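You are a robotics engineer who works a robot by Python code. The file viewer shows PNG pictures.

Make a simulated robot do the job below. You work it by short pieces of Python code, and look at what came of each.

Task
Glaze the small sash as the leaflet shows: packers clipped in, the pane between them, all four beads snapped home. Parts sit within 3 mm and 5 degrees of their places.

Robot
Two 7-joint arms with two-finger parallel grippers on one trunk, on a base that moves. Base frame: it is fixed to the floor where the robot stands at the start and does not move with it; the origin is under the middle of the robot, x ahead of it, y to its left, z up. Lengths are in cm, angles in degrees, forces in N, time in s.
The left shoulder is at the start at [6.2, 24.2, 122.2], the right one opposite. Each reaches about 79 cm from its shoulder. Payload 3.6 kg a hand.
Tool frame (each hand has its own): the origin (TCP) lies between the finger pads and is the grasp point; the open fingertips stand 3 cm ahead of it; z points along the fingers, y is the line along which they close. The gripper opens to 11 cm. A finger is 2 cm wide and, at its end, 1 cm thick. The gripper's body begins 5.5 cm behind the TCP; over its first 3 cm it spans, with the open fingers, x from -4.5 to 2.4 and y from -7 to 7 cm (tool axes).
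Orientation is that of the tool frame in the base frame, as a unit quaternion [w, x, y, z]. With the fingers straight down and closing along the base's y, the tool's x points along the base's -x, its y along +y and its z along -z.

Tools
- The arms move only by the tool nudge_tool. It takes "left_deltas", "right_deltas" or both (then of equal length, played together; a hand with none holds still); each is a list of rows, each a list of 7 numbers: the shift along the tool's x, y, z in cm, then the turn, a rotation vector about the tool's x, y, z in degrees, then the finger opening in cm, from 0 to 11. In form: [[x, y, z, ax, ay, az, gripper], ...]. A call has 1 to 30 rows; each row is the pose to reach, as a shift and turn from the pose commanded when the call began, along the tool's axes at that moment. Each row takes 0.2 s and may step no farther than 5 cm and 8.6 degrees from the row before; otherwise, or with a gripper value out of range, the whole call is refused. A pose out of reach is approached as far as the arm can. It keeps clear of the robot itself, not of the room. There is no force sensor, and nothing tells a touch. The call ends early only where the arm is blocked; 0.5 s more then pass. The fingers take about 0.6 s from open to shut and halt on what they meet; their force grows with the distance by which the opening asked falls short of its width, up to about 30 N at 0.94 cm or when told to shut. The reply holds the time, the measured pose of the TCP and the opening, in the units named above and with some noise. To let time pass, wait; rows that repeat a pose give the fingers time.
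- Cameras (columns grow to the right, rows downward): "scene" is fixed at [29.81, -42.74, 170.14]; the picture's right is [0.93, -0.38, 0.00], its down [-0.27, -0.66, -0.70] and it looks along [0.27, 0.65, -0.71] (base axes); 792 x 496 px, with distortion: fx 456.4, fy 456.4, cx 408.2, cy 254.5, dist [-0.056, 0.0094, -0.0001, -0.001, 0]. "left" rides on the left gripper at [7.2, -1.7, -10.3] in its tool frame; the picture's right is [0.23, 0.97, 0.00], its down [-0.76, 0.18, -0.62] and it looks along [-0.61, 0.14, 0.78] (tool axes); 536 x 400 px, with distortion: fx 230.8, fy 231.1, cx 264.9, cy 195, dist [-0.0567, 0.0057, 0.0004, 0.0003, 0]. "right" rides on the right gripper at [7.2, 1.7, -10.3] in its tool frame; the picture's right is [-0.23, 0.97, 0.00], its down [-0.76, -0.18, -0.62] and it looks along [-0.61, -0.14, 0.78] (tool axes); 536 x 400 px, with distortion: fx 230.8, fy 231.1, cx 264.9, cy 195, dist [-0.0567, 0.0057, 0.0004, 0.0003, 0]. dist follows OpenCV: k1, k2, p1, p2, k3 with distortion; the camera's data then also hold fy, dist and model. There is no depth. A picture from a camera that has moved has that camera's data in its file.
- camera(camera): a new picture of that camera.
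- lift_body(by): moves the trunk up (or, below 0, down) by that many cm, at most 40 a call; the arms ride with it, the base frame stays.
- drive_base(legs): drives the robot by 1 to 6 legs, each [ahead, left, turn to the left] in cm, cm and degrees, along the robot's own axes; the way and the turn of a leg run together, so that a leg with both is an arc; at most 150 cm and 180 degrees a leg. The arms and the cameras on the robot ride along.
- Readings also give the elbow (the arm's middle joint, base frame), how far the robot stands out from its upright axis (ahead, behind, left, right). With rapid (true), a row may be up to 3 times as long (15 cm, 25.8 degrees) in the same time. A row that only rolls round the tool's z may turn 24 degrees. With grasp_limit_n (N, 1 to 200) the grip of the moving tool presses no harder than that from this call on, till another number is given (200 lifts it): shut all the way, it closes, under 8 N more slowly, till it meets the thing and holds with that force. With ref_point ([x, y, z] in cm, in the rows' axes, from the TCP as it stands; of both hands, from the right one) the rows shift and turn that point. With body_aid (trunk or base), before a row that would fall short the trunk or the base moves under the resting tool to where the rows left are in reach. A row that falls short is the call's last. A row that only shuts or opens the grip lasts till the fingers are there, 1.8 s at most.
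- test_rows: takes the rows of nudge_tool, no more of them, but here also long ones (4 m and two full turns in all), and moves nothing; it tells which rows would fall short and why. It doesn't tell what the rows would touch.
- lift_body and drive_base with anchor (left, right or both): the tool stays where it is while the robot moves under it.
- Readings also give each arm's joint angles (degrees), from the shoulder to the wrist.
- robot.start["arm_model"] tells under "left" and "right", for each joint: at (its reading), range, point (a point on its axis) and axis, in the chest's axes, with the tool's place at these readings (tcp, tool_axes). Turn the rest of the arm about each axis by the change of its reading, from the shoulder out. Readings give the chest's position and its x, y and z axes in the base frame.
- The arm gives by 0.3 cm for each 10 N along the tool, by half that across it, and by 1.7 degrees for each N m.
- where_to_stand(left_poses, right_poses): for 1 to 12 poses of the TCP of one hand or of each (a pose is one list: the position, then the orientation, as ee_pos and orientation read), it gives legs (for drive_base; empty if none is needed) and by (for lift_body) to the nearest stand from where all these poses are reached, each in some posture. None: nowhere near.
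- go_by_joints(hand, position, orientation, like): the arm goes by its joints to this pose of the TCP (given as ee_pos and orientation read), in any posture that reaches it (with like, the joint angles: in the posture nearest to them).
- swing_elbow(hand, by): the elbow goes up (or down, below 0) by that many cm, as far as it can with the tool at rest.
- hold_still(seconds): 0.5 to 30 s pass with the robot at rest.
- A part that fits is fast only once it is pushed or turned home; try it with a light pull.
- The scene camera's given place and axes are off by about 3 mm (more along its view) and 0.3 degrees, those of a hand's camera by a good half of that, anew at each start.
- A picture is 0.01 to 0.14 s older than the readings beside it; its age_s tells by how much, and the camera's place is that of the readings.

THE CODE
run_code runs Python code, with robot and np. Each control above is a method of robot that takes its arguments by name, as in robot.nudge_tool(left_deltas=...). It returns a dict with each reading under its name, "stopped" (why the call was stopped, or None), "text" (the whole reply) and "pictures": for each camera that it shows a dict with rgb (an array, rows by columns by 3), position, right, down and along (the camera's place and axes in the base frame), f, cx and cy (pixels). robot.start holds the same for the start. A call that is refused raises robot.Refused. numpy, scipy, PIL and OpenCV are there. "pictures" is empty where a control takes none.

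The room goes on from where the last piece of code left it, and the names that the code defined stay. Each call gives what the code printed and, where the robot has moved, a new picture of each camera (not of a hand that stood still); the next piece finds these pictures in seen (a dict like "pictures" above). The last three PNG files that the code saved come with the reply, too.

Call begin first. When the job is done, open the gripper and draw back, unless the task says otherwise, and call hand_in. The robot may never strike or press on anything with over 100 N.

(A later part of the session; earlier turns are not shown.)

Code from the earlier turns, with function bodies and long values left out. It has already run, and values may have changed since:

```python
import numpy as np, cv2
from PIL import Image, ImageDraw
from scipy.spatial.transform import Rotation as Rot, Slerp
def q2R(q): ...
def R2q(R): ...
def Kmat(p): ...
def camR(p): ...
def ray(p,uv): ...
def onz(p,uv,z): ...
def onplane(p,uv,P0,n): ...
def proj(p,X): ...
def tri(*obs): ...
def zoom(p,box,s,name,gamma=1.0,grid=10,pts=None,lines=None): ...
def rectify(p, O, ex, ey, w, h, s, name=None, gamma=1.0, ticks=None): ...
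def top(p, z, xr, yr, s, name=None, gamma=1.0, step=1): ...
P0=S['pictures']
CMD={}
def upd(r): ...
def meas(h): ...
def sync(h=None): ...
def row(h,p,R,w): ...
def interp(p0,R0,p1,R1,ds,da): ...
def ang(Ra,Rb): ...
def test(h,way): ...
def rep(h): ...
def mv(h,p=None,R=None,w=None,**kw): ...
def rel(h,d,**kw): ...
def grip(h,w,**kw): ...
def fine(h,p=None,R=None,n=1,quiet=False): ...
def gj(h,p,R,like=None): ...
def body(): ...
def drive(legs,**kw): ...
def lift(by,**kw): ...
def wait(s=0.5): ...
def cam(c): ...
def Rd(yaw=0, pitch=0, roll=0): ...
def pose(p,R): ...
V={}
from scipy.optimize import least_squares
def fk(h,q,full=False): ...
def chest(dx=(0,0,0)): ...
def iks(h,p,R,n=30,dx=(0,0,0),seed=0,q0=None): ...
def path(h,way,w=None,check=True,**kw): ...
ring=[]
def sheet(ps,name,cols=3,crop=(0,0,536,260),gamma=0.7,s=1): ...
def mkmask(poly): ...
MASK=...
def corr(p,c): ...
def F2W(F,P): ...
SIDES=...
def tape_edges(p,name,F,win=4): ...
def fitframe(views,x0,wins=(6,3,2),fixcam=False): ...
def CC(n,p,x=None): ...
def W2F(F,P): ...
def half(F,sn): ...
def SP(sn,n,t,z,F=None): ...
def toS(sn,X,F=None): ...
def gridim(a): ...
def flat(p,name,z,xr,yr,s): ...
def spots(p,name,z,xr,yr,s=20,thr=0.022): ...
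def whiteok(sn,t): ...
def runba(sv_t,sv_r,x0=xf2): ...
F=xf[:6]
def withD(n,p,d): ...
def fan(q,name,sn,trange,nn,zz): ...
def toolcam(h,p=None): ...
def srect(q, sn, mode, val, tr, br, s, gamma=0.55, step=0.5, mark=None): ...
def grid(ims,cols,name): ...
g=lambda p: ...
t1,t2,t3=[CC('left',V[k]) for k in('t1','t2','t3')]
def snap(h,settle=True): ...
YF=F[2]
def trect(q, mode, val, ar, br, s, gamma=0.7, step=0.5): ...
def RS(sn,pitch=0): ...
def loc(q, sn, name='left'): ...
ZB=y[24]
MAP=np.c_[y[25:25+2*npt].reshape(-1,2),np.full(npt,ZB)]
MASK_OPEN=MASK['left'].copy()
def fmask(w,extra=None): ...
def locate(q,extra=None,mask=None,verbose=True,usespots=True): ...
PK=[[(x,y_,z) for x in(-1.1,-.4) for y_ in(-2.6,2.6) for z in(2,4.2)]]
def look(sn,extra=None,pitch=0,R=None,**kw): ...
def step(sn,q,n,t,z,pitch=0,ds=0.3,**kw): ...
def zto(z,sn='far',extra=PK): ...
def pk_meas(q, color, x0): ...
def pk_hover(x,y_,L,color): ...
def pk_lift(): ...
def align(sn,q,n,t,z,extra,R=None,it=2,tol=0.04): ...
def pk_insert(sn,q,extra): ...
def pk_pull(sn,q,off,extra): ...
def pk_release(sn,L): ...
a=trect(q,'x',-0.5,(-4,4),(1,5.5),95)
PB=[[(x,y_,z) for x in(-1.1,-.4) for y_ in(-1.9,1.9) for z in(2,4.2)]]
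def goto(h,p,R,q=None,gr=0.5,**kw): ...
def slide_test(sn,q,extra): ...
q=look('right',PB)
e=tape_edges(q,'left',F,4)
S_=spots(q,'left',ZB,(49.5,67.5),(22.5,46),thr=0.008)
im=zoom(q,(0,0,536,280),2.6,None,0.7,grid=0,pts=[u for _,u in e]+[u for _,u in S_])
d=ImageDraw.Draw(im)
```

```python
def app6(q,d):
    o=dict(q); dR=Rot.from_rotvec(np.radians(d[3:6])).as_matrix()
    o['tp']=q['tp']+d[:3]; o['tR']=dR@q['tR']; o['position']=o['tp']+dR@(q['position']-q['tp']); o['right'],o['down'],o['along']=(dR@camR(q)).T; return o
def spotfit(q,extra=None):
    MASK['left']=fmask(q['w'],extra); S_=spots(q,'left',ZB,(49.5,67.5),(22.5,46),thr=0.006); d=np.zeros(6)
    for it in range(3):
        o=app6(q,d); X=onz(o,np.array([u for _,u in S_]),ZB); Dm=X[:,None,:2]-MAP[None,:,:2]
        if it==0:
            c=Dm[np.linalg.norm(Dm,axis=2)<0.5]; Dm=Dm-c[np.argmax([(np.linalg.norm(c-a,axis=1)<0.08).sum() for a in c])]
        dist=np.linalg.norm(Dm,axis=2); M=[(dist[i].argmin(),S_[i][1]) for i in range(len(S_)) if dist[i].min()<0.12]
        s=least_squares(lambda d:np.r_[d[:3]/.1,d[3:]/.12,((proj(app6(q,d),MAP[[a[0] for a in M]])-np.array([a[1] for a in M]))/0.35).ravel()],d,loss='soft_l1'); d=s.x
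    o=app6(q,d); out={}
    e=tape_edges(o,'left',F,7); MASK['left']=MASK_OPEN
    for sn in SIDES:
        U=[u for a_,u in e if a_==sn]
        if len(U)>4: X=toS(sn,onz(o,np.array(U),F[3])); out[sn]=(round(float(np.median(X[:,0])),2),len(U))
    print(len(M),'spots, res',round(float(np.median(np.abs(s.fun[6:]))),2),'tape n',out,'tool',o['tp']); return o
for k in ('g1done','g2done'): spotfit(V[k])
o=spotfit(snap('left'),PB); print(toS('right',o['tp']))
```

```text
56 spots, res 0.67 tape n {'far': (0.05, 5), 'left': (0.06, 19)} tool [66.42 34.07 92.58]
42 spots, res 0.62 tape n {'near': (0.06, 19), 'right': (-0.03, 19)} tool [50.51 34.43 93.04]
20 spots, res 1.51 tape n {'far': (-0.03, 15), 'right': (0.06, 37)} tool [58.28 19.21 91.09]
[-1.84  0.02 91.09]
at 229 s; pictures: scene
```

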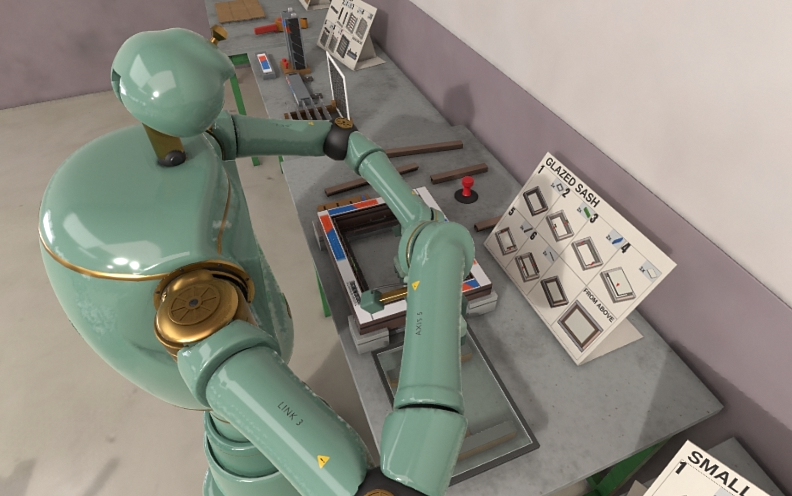

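```python
grip('left',0,grasp_limit_n=24,quiet=True); wait()
N=F2W([0,0,YF],SIDES['right'][0])
rel('left',-0.07*N,quiet=True)
q=zto(92.0,'right',PB); b=trect(q,'x',-0.5,(-4,4),(1,5.5),95)
ims=[a,b]
for z in (91.5,91.2,91.0,90.85,90.7,90.55,90.2):
    q=zto(z,'right',PB); print('     reading',toS('right',meas('left')[0]))
    if z in(91.0,90.2): ims.append(srect(q,'right','n',-1.5,(-4,4),(85.5,90),95))
grid(ims,2,'a.png')
```

```text
tool n,t,z [-1.89  0.04 91.92] rot(tool) [-0.2  -0.15  0.3 ] cmd [-1.83 -0.03 92.  ] w 3.5
  tool n,t,z [-1.88  0.05 91.45] rot(tool) [ 0.13  0.08 -0.02] cmd [-1.83 -0.03 91.5 ] w 3.5
     reading [-1.78  0.04 91.47]
  tool n,t,z [-1.87  0.08 91.21] rot(tool) [ 0.27  0.04 -0.12] cmd [-1.83 -0.03 91.2 ] w 3.5
     reading [-1.71 -0.02 91.28]
  tool n,t,z [-1.82  0.06 91.05] rot(tool) [ 0.07  0.01 -0.03] cmd [-1.83 -0.03 91.  ] w 3.5
     reading [-1.74  0.11 91.11]
  tool n,t,z [-1.83  0.05 90.86] rot(tool) [ 0.09  0.06 -0.04] cmd [-1.83 -0.03 90.85] w 3.5
     reading [-1.72 -0.01 90.82]
  tool n,t,z [-1.85  0.03 90.86] rot(tool) [0.27 0.06 0.28] cmd [-1.83 -0.03 90.7 ] w 3.5
     reading [-1.75 -0.03 90.83]
  tool n,t,z [-1.86  0.03 90.87] rot(tool) [0.21 0.01 0.18] cmd [-1.83 -0.03 90.55] w 3.5
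     reading [-1.75 -0.04 90.83]
  tool n,t,z [-1.87  0.03 90.87] rot(tool) [ 0.03 -0.1   0.29] cmd [-1.83 -0.03 90.2 ] w 3.5
     reading [-1.75 -0.04 90.82]
at 240 s; pictures: scene, a.png
```

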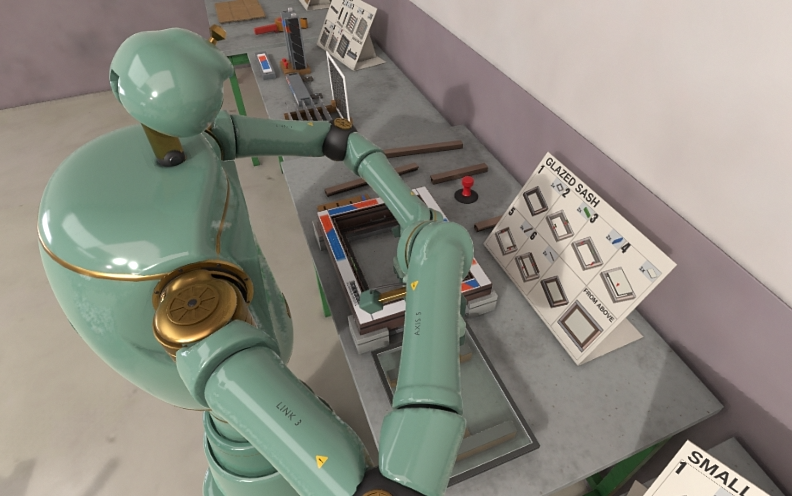

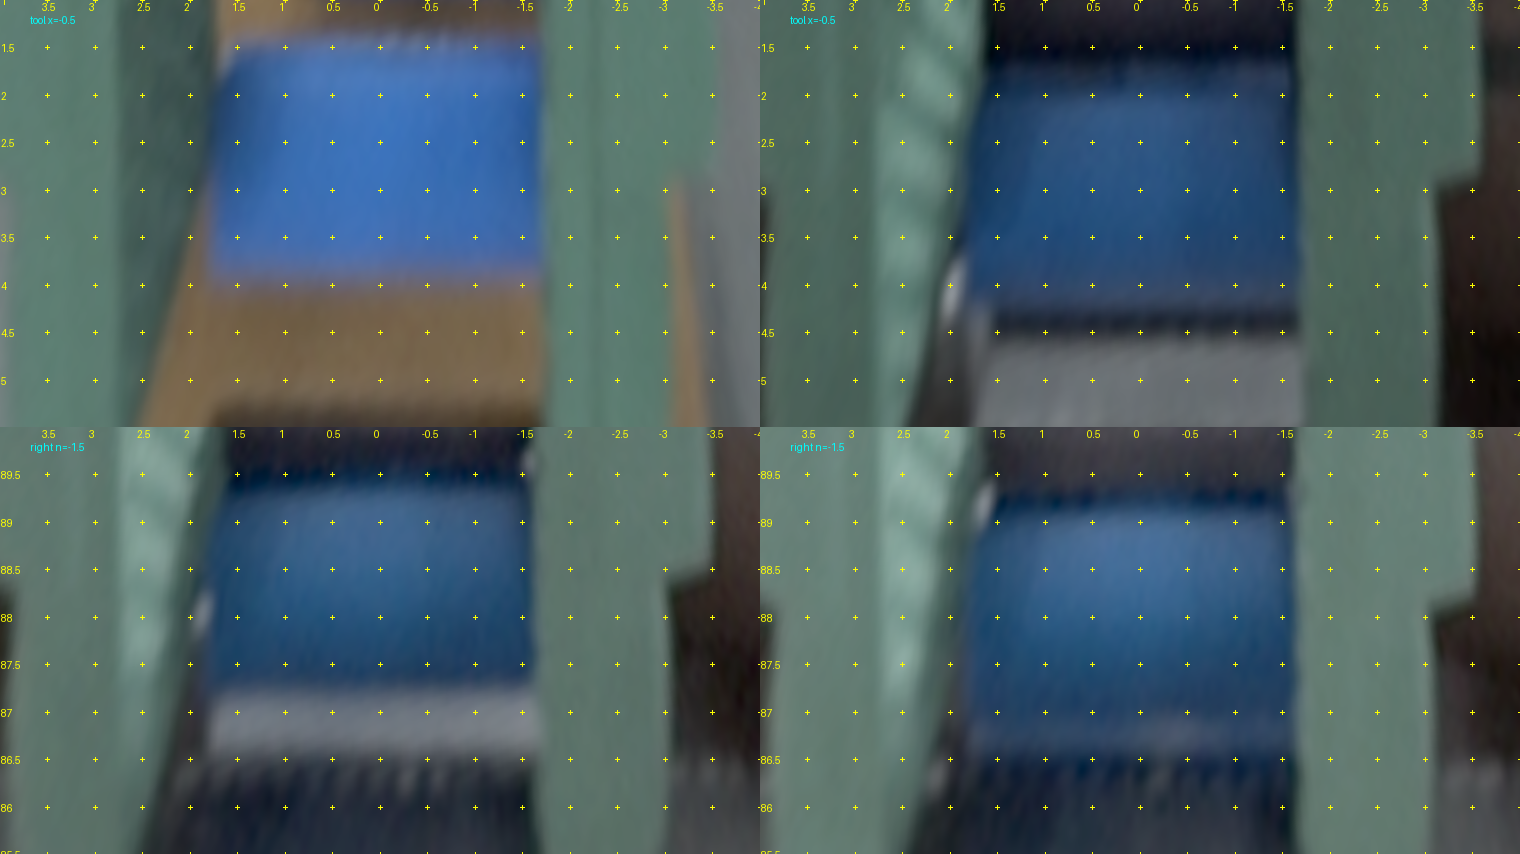

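```python
q=slide_test('right',q,PB)
```

```text
tool n,t,z [-1.87  0.05 90.87] rot(tool) [0.19 0.02 0.18] cmd [-1.83 -0.03 90.75] w 3.5
  tool n,t,z [-1.87  0.03 90.86] rot(tool) [0.36 0.   0.17] cmd [-1.83 -0.03 90.97] w 3.59
  tool n,t,z [-1.87  0.02 91.05] rot(tool) [-0.11 -0.01 -0.02] cmd [-1.83 -0.03 91.17] w 3.57
at 246 s; pictures: scene, a.png
```

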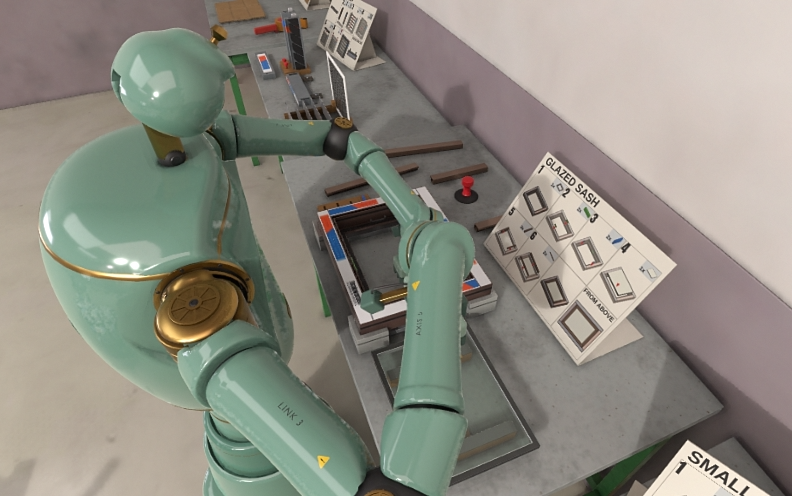

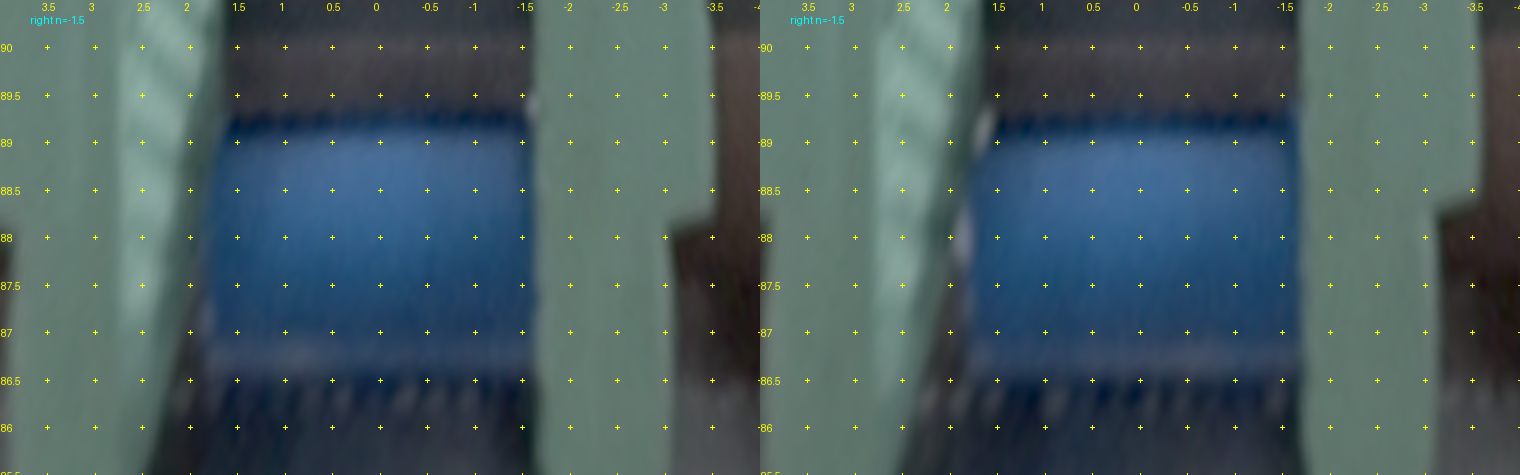

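```python
V['b1done']=pk_release('right',3.6)
path('left',[(np.r_[CMD['left'][0][:2],99],None),((57,45,99),Rd(-60))],da=8,quiet=True)
q,xe,yc=pk_hover(59.05,62.72,3.6,'b')
print(test('left',[(np.r_[CMD['left'][0][:2],98],Rd(YF)),((58,56,98),RS('left')),(SP('left',-2.6,0,98),RS('left')),(SP('left',-1.9,0,90),RS('left'))]))
```

```text
locate: spots 30 / 52 edges {'far': 5, 'near': 13, 'left': 0, 'right': 23} d [-0.01  0.08 -0.02 -0.07  0.02  0.01] med res 0.91 sd [0.02 0.03 0.02]
  tool n,t,z [-4.81 -0.02 93.13] rot(tool) [-0.22 -0.02  0.22] cmd [-4.83 -0.03 93.17] w 4.49
[57.89 62.65 88.77] edge -1.1399999999999992 centre 0.07000000000000295 len 3.5000000000000036
[57.97 62.76 86.62] edge -0.9399999999999991 centre 2.4424906541753444e-15 len 3.4000000000000026
every row is in reach
at 257 s; pictures: scene, left, b.png, a.png
```

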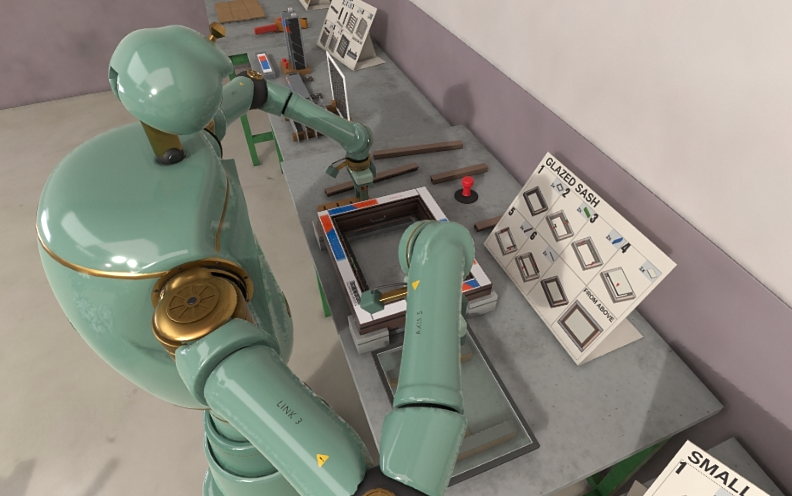

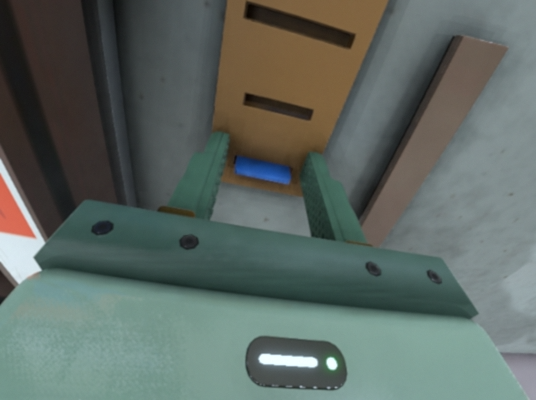

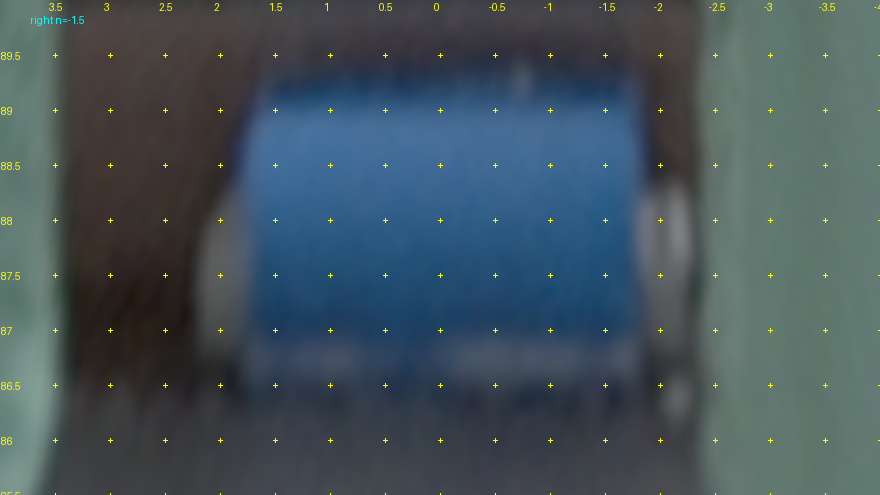

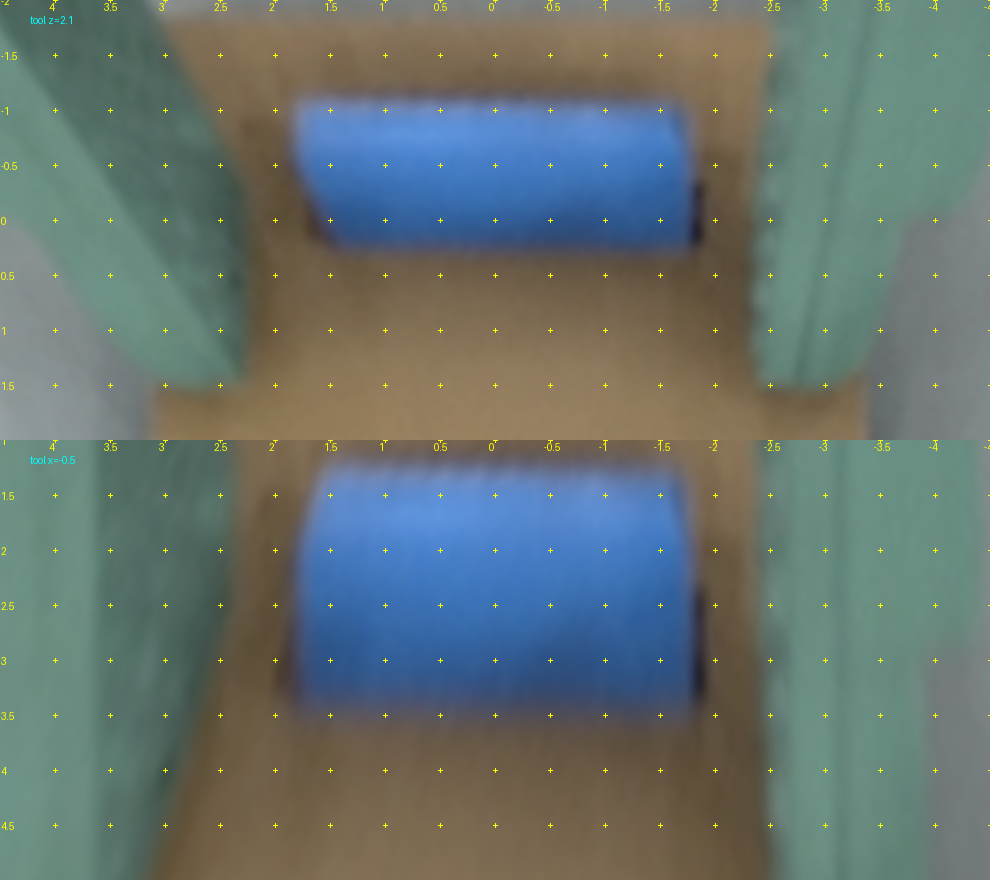

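```python
rel('left',(0.03,0,0.05),quiet=True)
q=pk_lift(); a=trect(q,'x',-0.5,(-4,4),(1,5.5),95)
path('left',[(np.r_[CMD['left'][0][:2],98],Rd(YF)),((58,56,98),RS('left')),(SP('left',-2.8,0,98),RS('left')),(SP('left',-2.6,0,92.4),RS('left'))],ds=2.5,da=8)
q=look('left',PB)
q=align('left',q,-2.3,-0.03,91.9,PB,it=1)
grid([a,trect(q,'x',-0.5,(-4,4),(1,5.5),95),srect(q,'left','n',-1.5,(-4,4),(85.5,90.5),95)],2,'a.png')
```

```text
[58.11 62.72 89.63] 3.48
left t 265.4 pos [58.56 48.46 92.4 ] err [-0.14 -0.13  0.  ] rot err [ 0.24 -0.08  0.12] w 3.48 elb [40.31, 68.16, 122.51] q [94.6, 52.4, -111.9, 105.0, 105.8, -80.7, 166.2]
locate: spots 12 / 16 edges {'far': 13, 'near': 0, 'left': 27, 'right': 0} d [ 0.1   0.13  0.07 -0.26 -0.06  0.07] med res 0.41 sd [0.03 0.04 0.03]
  tool n,t,z [-2.53  0.07 92.52] rot(tool) [ 0.17  0.03 -0.21] cmd [-2.6 -0.  92.4] w 3.48
  tool n,t,z [-2.28 -0.06 91.93] rot(tool) [ 0.15 -0.01 -0.18] cmd [-2.37 -0.1  91.78] w 3.48
at 267 s; pictures: scene, left, a.png
```

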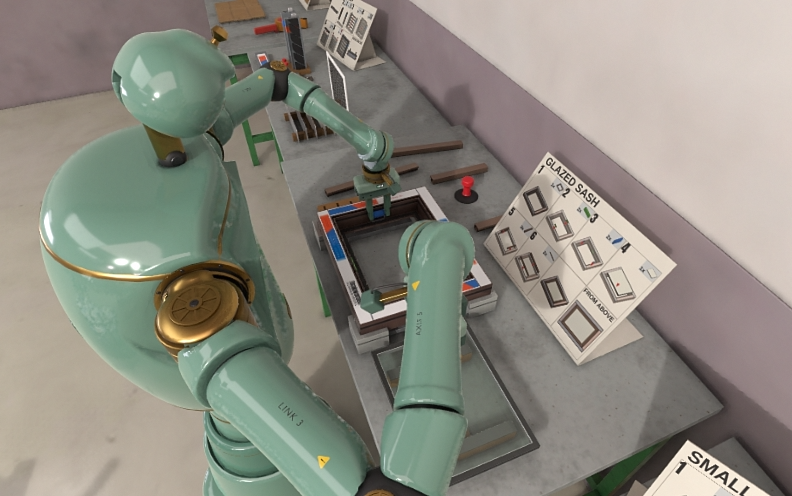

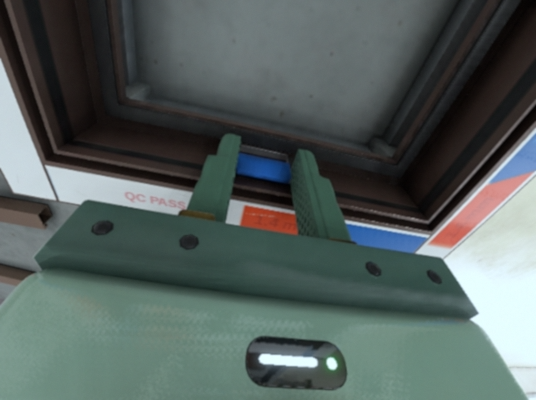

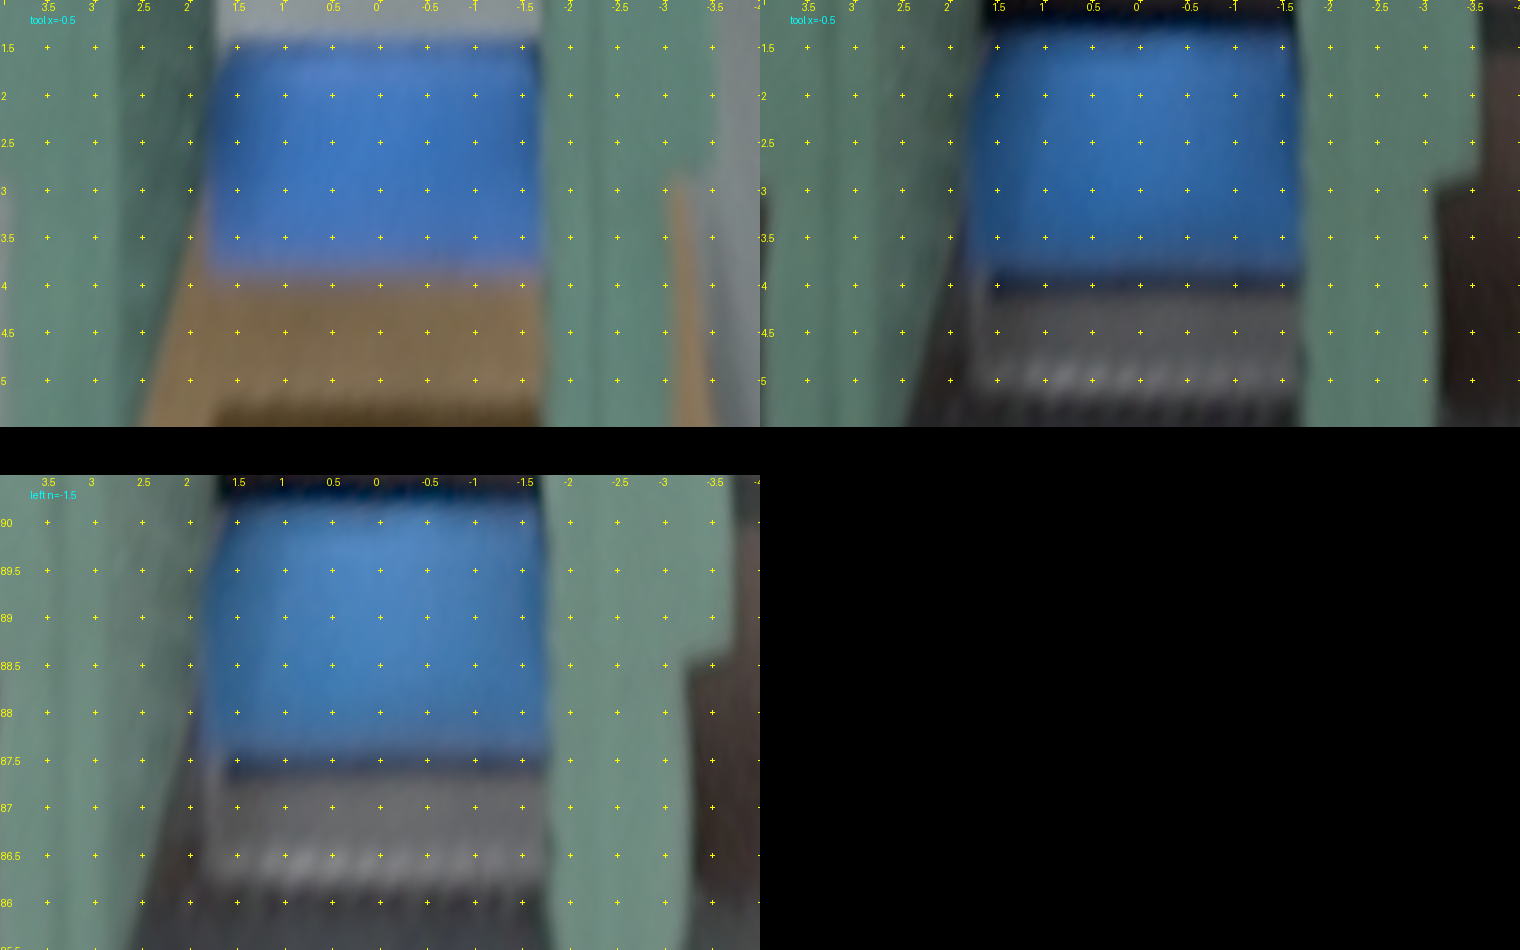

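```python
q=align('left',q,-2.07,-0.03,91.85,PB,it=1)
q,off=pk_insert('left',q,PB)
if q['tp'][2]<90.88: q=slide_test('left',q,PB)
```

```text
tool n,t,z [-2.08 -0.03 91.86] rot(tool) [ 0.15  0.11 -0.23] cmd [-2.17 -0.07 91.7 ] w 3.48
offset 0.1655234098154068
  tool n,t,z [-2.09 -0.04 91.44] rot(tool) [ 0.14 -0.06 -0.21] cmd [-2.17 -0.07 91.28] w 3.48
  tool n,t,z [-2.1  -0.02 91.14] rot(tool) [ 0.22  0.01 -0.2 ] cmd [-2.17 -0.07 90.93] w 3.48
  tool n,t,z [-2.1  -0.07 90.91] rot(tool) [ 0.16 -0.07 -0.19] cmd [-2.17 -0.07 90.73] w 3.48
  tool n,t,z [-2.09 -0.04 90.78] rot(tool) [ 0.1  -0.   -0.24] cmd [-2.17 -0.07 90.58] w 3.48
  tool n,t,z [-2.17 -0.05 90.75] rot(tool) [-0.03 -0.15 -0.18] cmd [-2.17 -0.07 90.43] w 3.48
  tool n,t,z [-2.18 -0.05 90.74] rot(tool) [ 0.01 -0.26 -0.11] cmd [-2.17 -0.07 90.03] w 3.48
  tool n,t,z [-2.17 -0.06 90.75] rot(tool) [-0.13 -0.09 -0.12] cmd [-2.17 -0.07 90.62] w 3.48
  tool n,t,z [-2.13 -0.08 90.96] rot(tool) [-0.15 -0.21 -0.11] cmd [-2.17 -0.07 90.84] w 3.58
  tool n,t,z [-2.1  -0.07 91.06] rot(tool) [-0.14 -0.21 -0.11] cmd [-2.17 -0.07 91.04] w 3.61
at 282 s; pictures: scene, left, a.png
```

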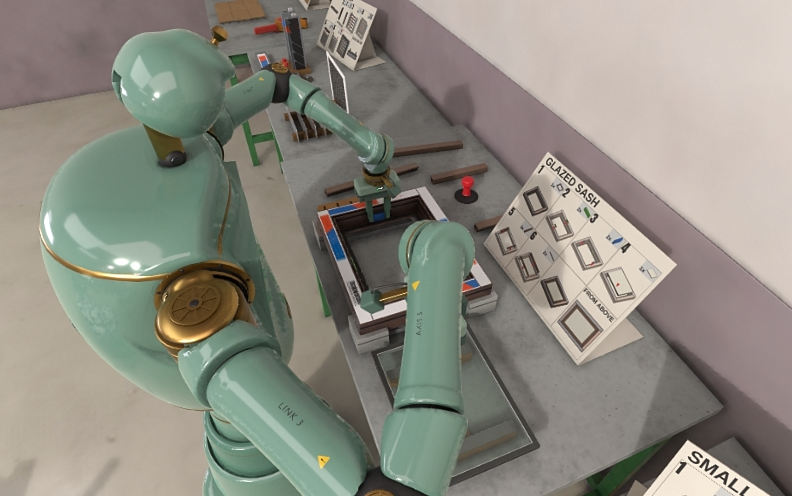

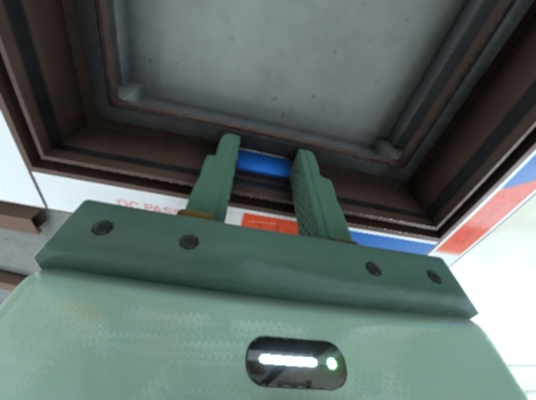

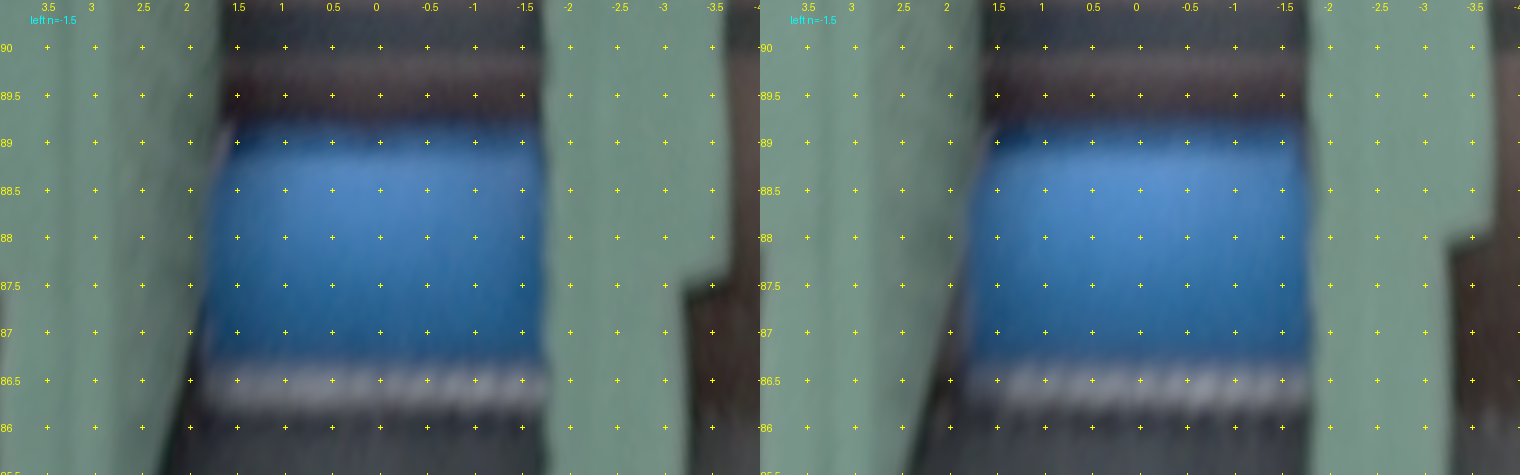

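```python
V['b2done']=pk_release('left',3.6)
path('left',[(np.r_[CMD['left'][0][:2],97],None),(SP('far',-6,3,97),RS('far')),(SP('far',-2.6,-0.05,93),RS('far'))],w=6.2,ds=2.5,da=8)
q=look('far',PK)
q=align('far',q,-2.15,-0.05,90.75,PK,it=2)
ims=[srect(q,'far','n',-1.5,(-4,4),(85.5,90.5),95)]
grip('left',0,grasp_limit_n=1,quiet=True); wait(1.5)
q=look('far',PK,verbose=False); ims.append(srect(q,'far','n',-1.5,(-4,4),(85.5,90.5),95))
for k in range(2):
    rel('left',(0,0,0.22),ds=0.05,quiet=True); q=look('far',PK,verbose=False); ims.append(srect(q,'far','n',-1.5,(-4,4),(85.5,90.5),95))
grid(ims,2,'a.png')
```

```text
locate: spots 23 / 39 edges {'far': 23, 'near': 0, 'left': 2, 'right': 0} d [ 0.08  0.11 -0.01 -0.01 -0.02 -0.01] med res 0.3 sd [0.02 0.02 0.02]
  tool n,t,z [-5.09 -0.05 93.1 ] rot(tool) [-0.13 -0.28  0.01] cmd [-5.17 -0.07 93.04] w 4.48
left t 288.3 pos [68.7  34.06 93.08] err [-0.13 -0.01  0.08] rot err [ 0.23 -0.    0.28] w 6.17 elb [49.23, 54.01, 118.66] q [85.7, 21.8, -96.2, 72.1, 111.7, -93.0, 78.6]
locate: spots 39 / 56 edges {'far': 39, 'near': 0, 'left': 14, 'right': 0} d [ 0.01 -0.   -0.01 -0.03 -0.16  0.01] med res 0.31 sd [0.03 0.02 0.02]
  tool n,t,z [-2.67  0.01 93.07] rot(tool) [-0.09 -0.25 -0.4 ] cmd [-2.6  -0.05 93.  ] w 6.17
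  tool n,t,z [-2.06 -0.07 90.81] rot(tool) [-0.1  -0.03  0.11] cmd [-2.08 -0.11 90.68] w 6.17
  tool n,t,z [-2.18 -0.01 90.72] rot(tool) [-0.12 -0.14  0.08] cmd [-2.17 -0.09 90.62] w 6.17
  tool n,t,z [-2.15 -0.11 90.72] rot(tool) [-0.09  0.25  0.12] cmd [-2.17 -0.09 90.62] w 4.96
  tool n,t,z [-2.12 -0.09 90.78] rot(tool) [-0.16  0.24  0.05] cmd [-2.17 -0.09 90.84] w 4.98
  tool n,t,z [-2.13 -0.1  91.  ] rot(tool) [-0.14  0.28  0.08] cmd [-2.17 -0.09 91.06] w 4.99
at 299 s; pictures: scene, left, b.png, a.png
```

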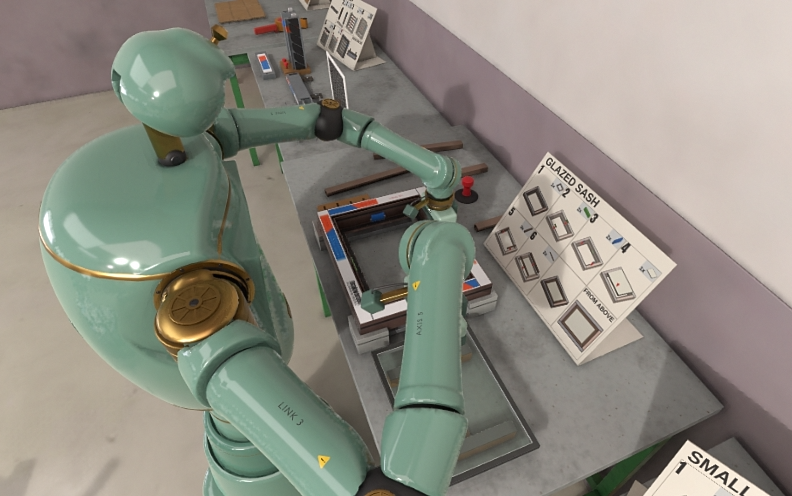

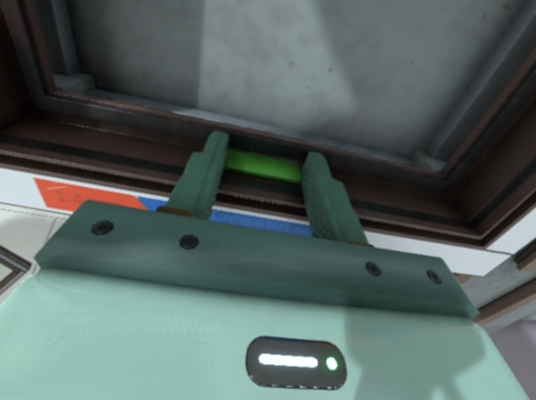

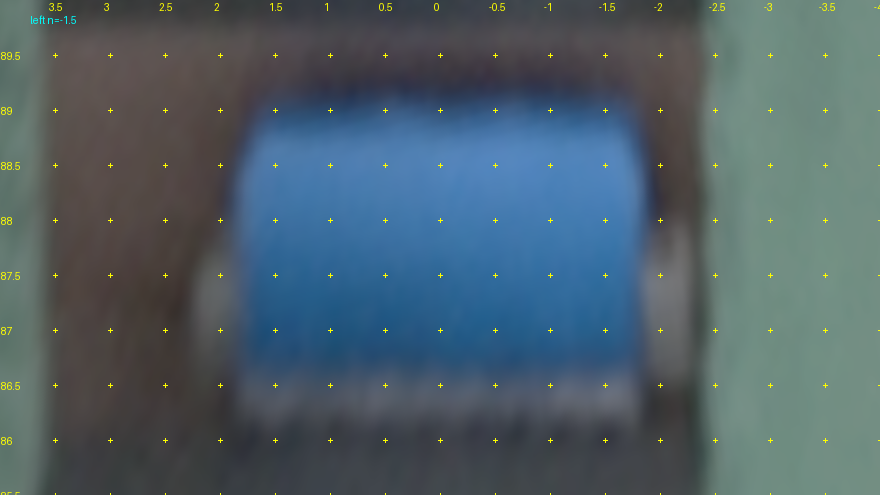

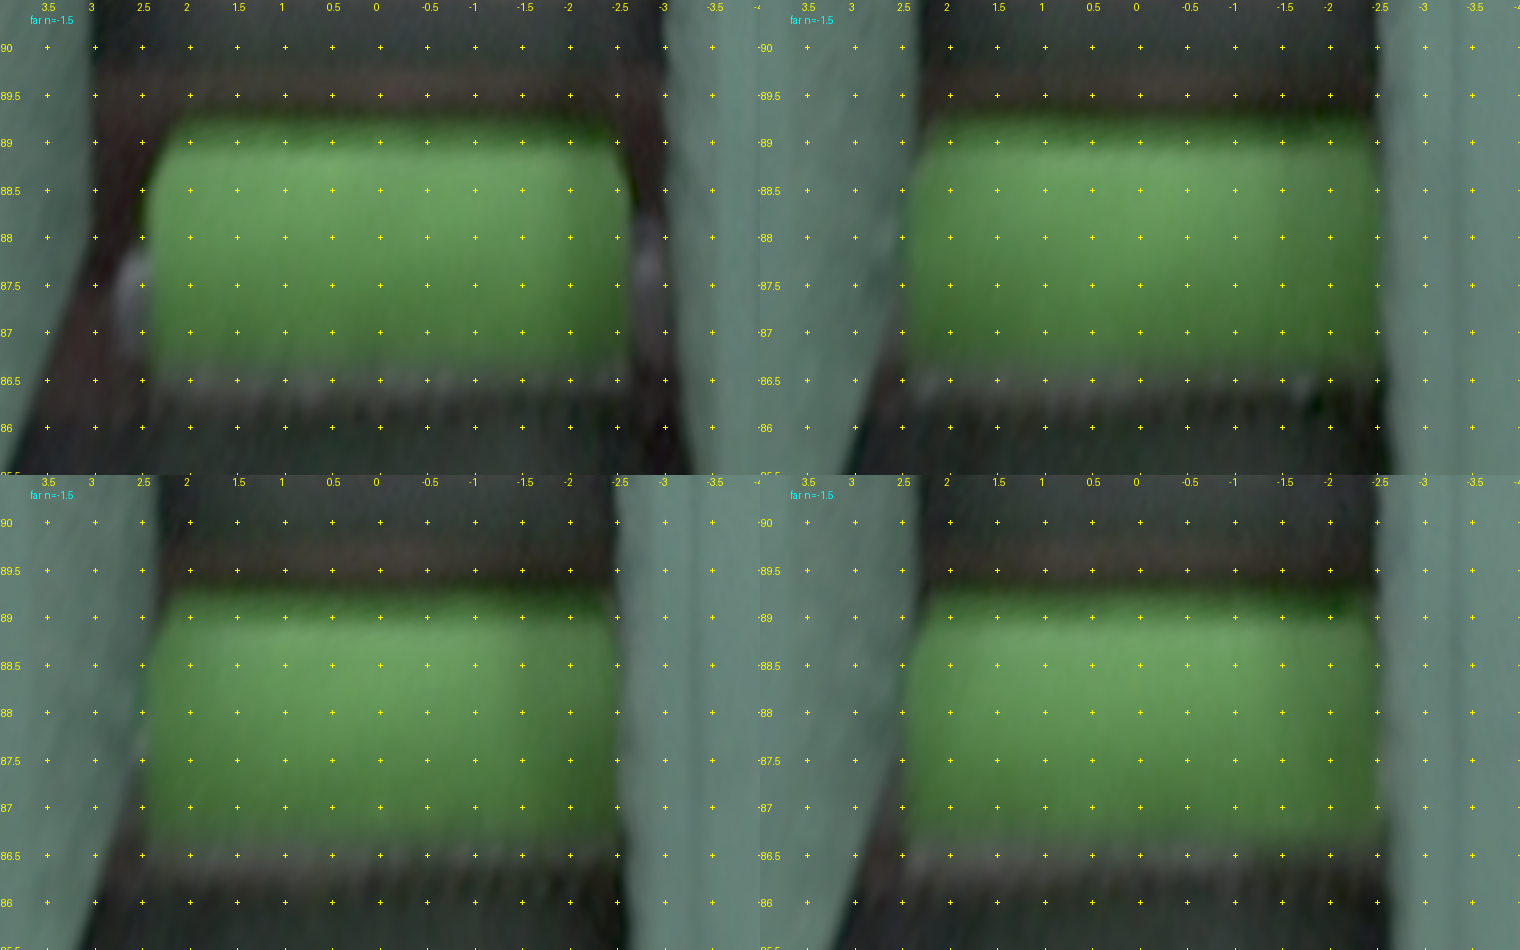

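```python
V['g1done']=pk_release('far',5.0)
path('left',[(np.r_[CMD['left'][0][:2],98],None),((72,48,100),Rd(10,25)),((79,53,94),Rd(15,45))],w=11,ds=2.5)
q=snap('left'); V['s1']=q
zoom(q,(170,40,370,220),6,'a.png',0.7)
zoom(V['pane1'],(150,0,420,200),5,'b.png',0.8)
```

```text
locate: spots 55 / 78 edges {'far': 5, 'near': 0, 'left': 20, 'right': 0} d [ 0.09 -0.    0.06  0.22 -0.04 -0.06] med res 0.57 sd [0.02 0.02 0.02]
  tool n,t,z [-5.16 -0.07 93.12] rot(tool) [-0.2   0.27  0.07] cmd [-5.17 -0.09 93.06] w 5.87
left t 305.1 pos [78.92 52.95 94.15] err [-0.08 -0.05  0.15] rot err [0.28 0.19 0.18] w 10.97 elb [43.0, 64.61, 117.34] q [80.3, 43.1, -96.6, 80.6, 50.9, -61.2, 94.3]
at 306 s; pictures: scene, left, a.png, b.png
```

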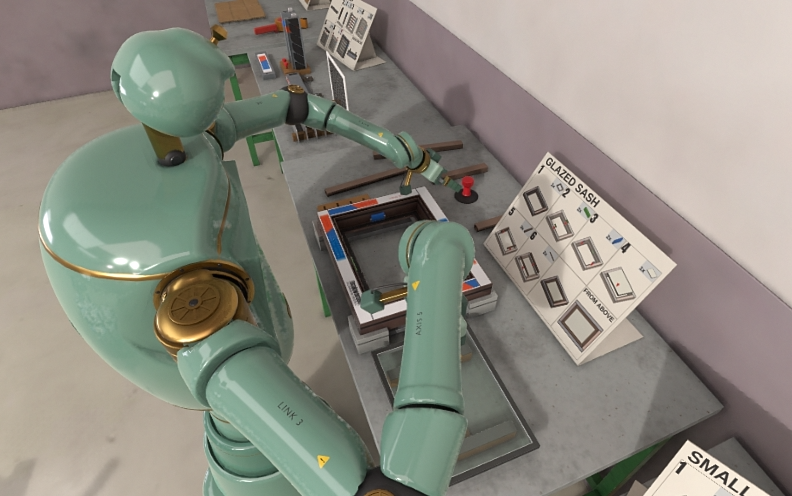

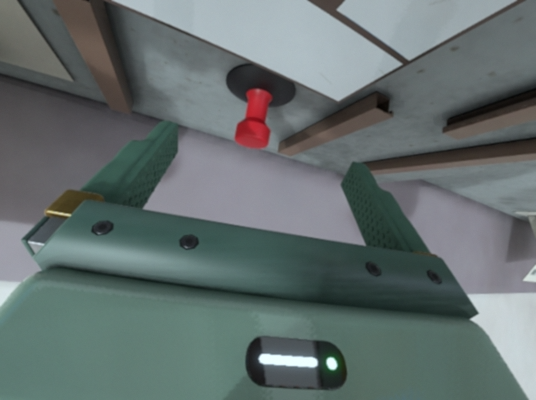

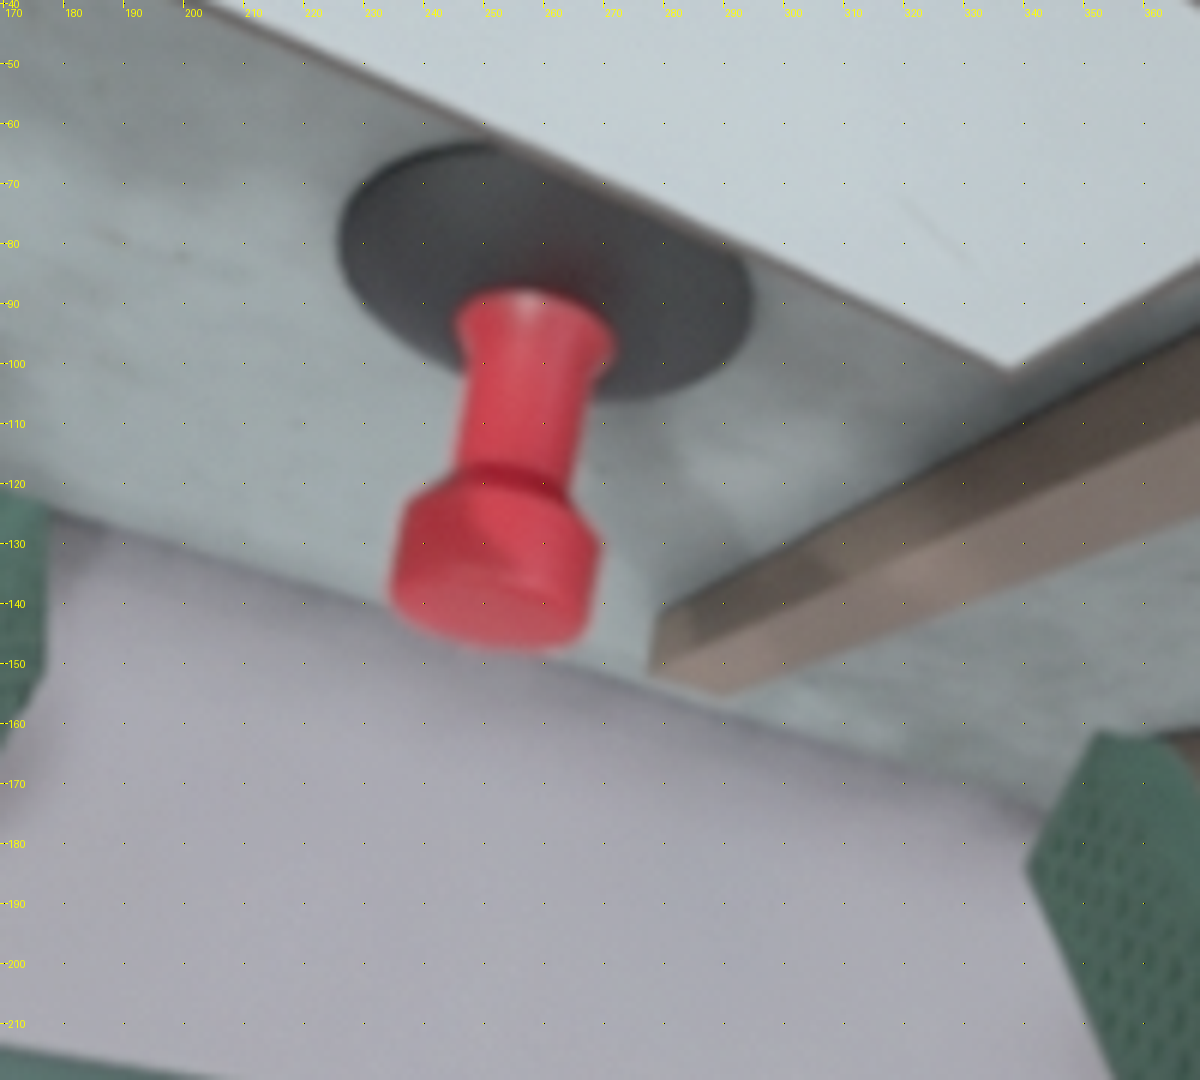

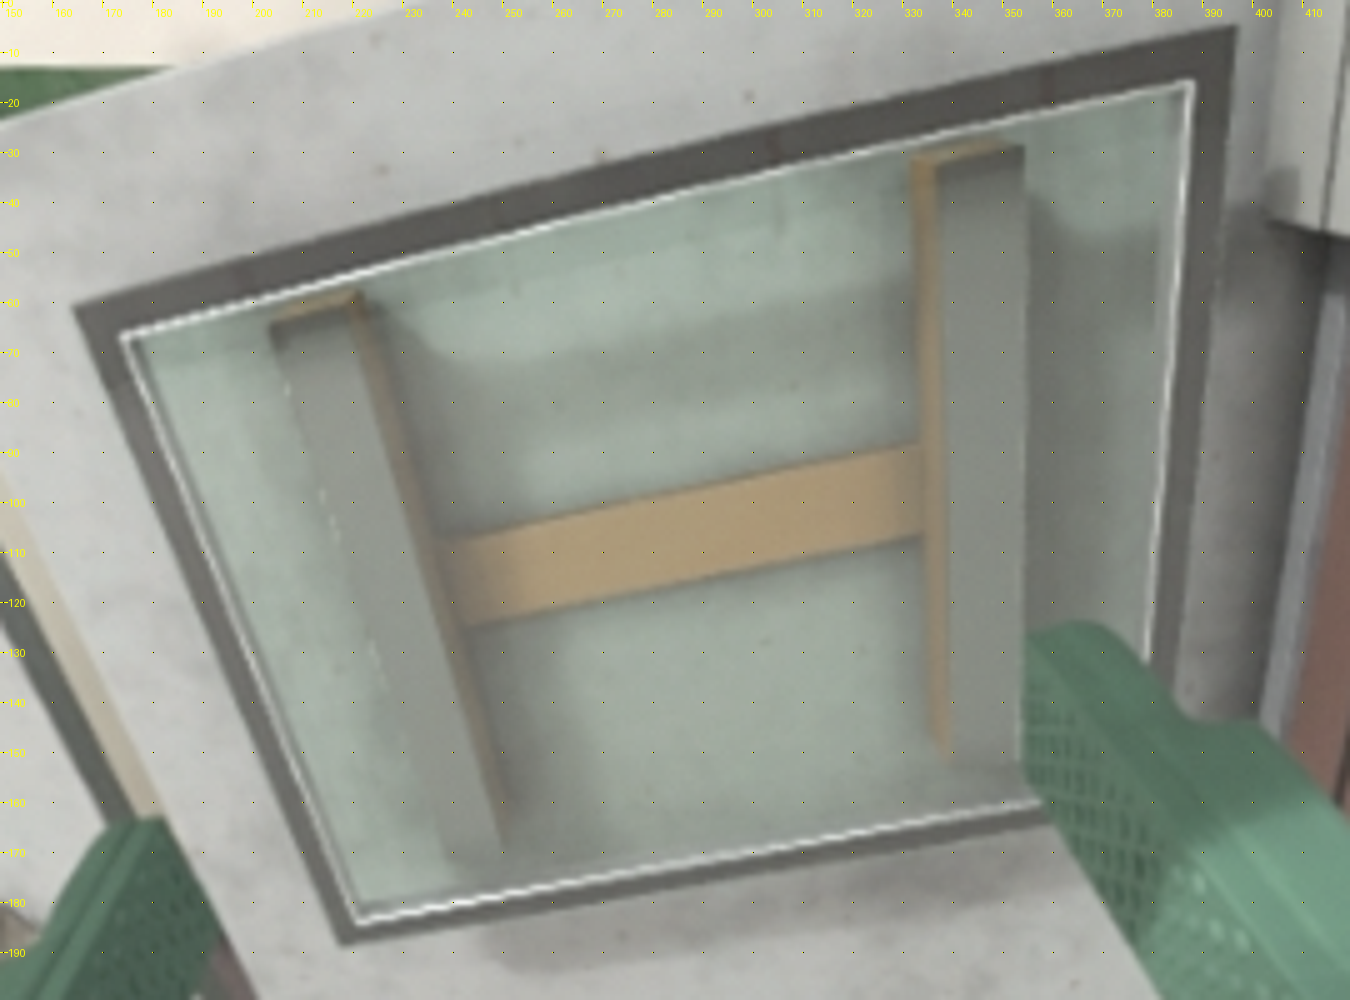

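```python
path('left',[((74,52,104),Rd(10,30)),((62,52,108),Rd(0,5))],ds=3)
s1=V['s1']; sc=CC('scene',P0['scene']); scn=CC('scene',cam('scene'))
print('knob top',tri((s1,(250.5,141.5)),(sc,(467.3,179.3)),(g(ring[4]),(492,186))))
print('knob top',tri((s1,(250.5,141.5)),(sc,(467.3,179.3))))
print('stem foot',tri((s1,(258.5,95)),(sc,(465.8,192.5))))
pa=CC('right',V['pane1']); r1=CC('right',V['R1'])
zoom(r1,(90,70,300,220),6,'b.png',0.8)
im=Image.fromarray(rectify(scn,[-10,21,130],[1,0,0],[0,0,-1],60,130,7));d=ImageDraw.Draw(im)
for x in range(-10,50,5): d.line([(x+10)*7,0,(x+10)*7,910],fill=(255,255,0) if x%10==0 else (120,120,0)); d.text(((x+10)*7+2,2),str(x),fill=(255,0,0))
for z in range(0,130,10): d.text((2,(130-z)*7),str(z),fill=(255,0,0))
im2=Image.fromarray(rectify(t3,[0,21,110],[1,0,0],[0,0,-1],50,110,7));d=ImageDraw.Draw(im2)
for x in range(0,50,5): d.line([(x)*7,0,(x)*7,910],fill=(255,255,0) if x%10==0 else (120,120,0)); d.text(((x)*7+2,2),str(x),fill=(255,0,0))
for z in range(0,110,10): d.text((2,(110-z)*7),str(z),fill=(255,0,0))
grid([np.array(im),np.array(im2)],2,'a.png')
```

```text
left t 307.7 pos [ 61.83  51.8  107.97] err [-0.17 -0.2  -0.03] rot err [ 0.34 -0.27  0.01] w 10.97 elb [37.54, 70.19, 127.11] q [104.1, 58.4, -96.1, 104.5, 123.3, -104.4, 78.7]
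knob top (array([89.05, 54.68, 87.98]), [array([-1.6, -4.3]), array([-0.8,  1.6]), array([6.6, 4. ])])
knob top (array([89.48, 55.05, 88.21]), [array([0., 0.]), array([0., 0.])])
stem foot (array([89.46, 55.05, 83.1 ]), [array([0.2, 0.9]), array([-0. ,  0.3])])
at 308 s; pictures: scene, left, b.png, a.png
```

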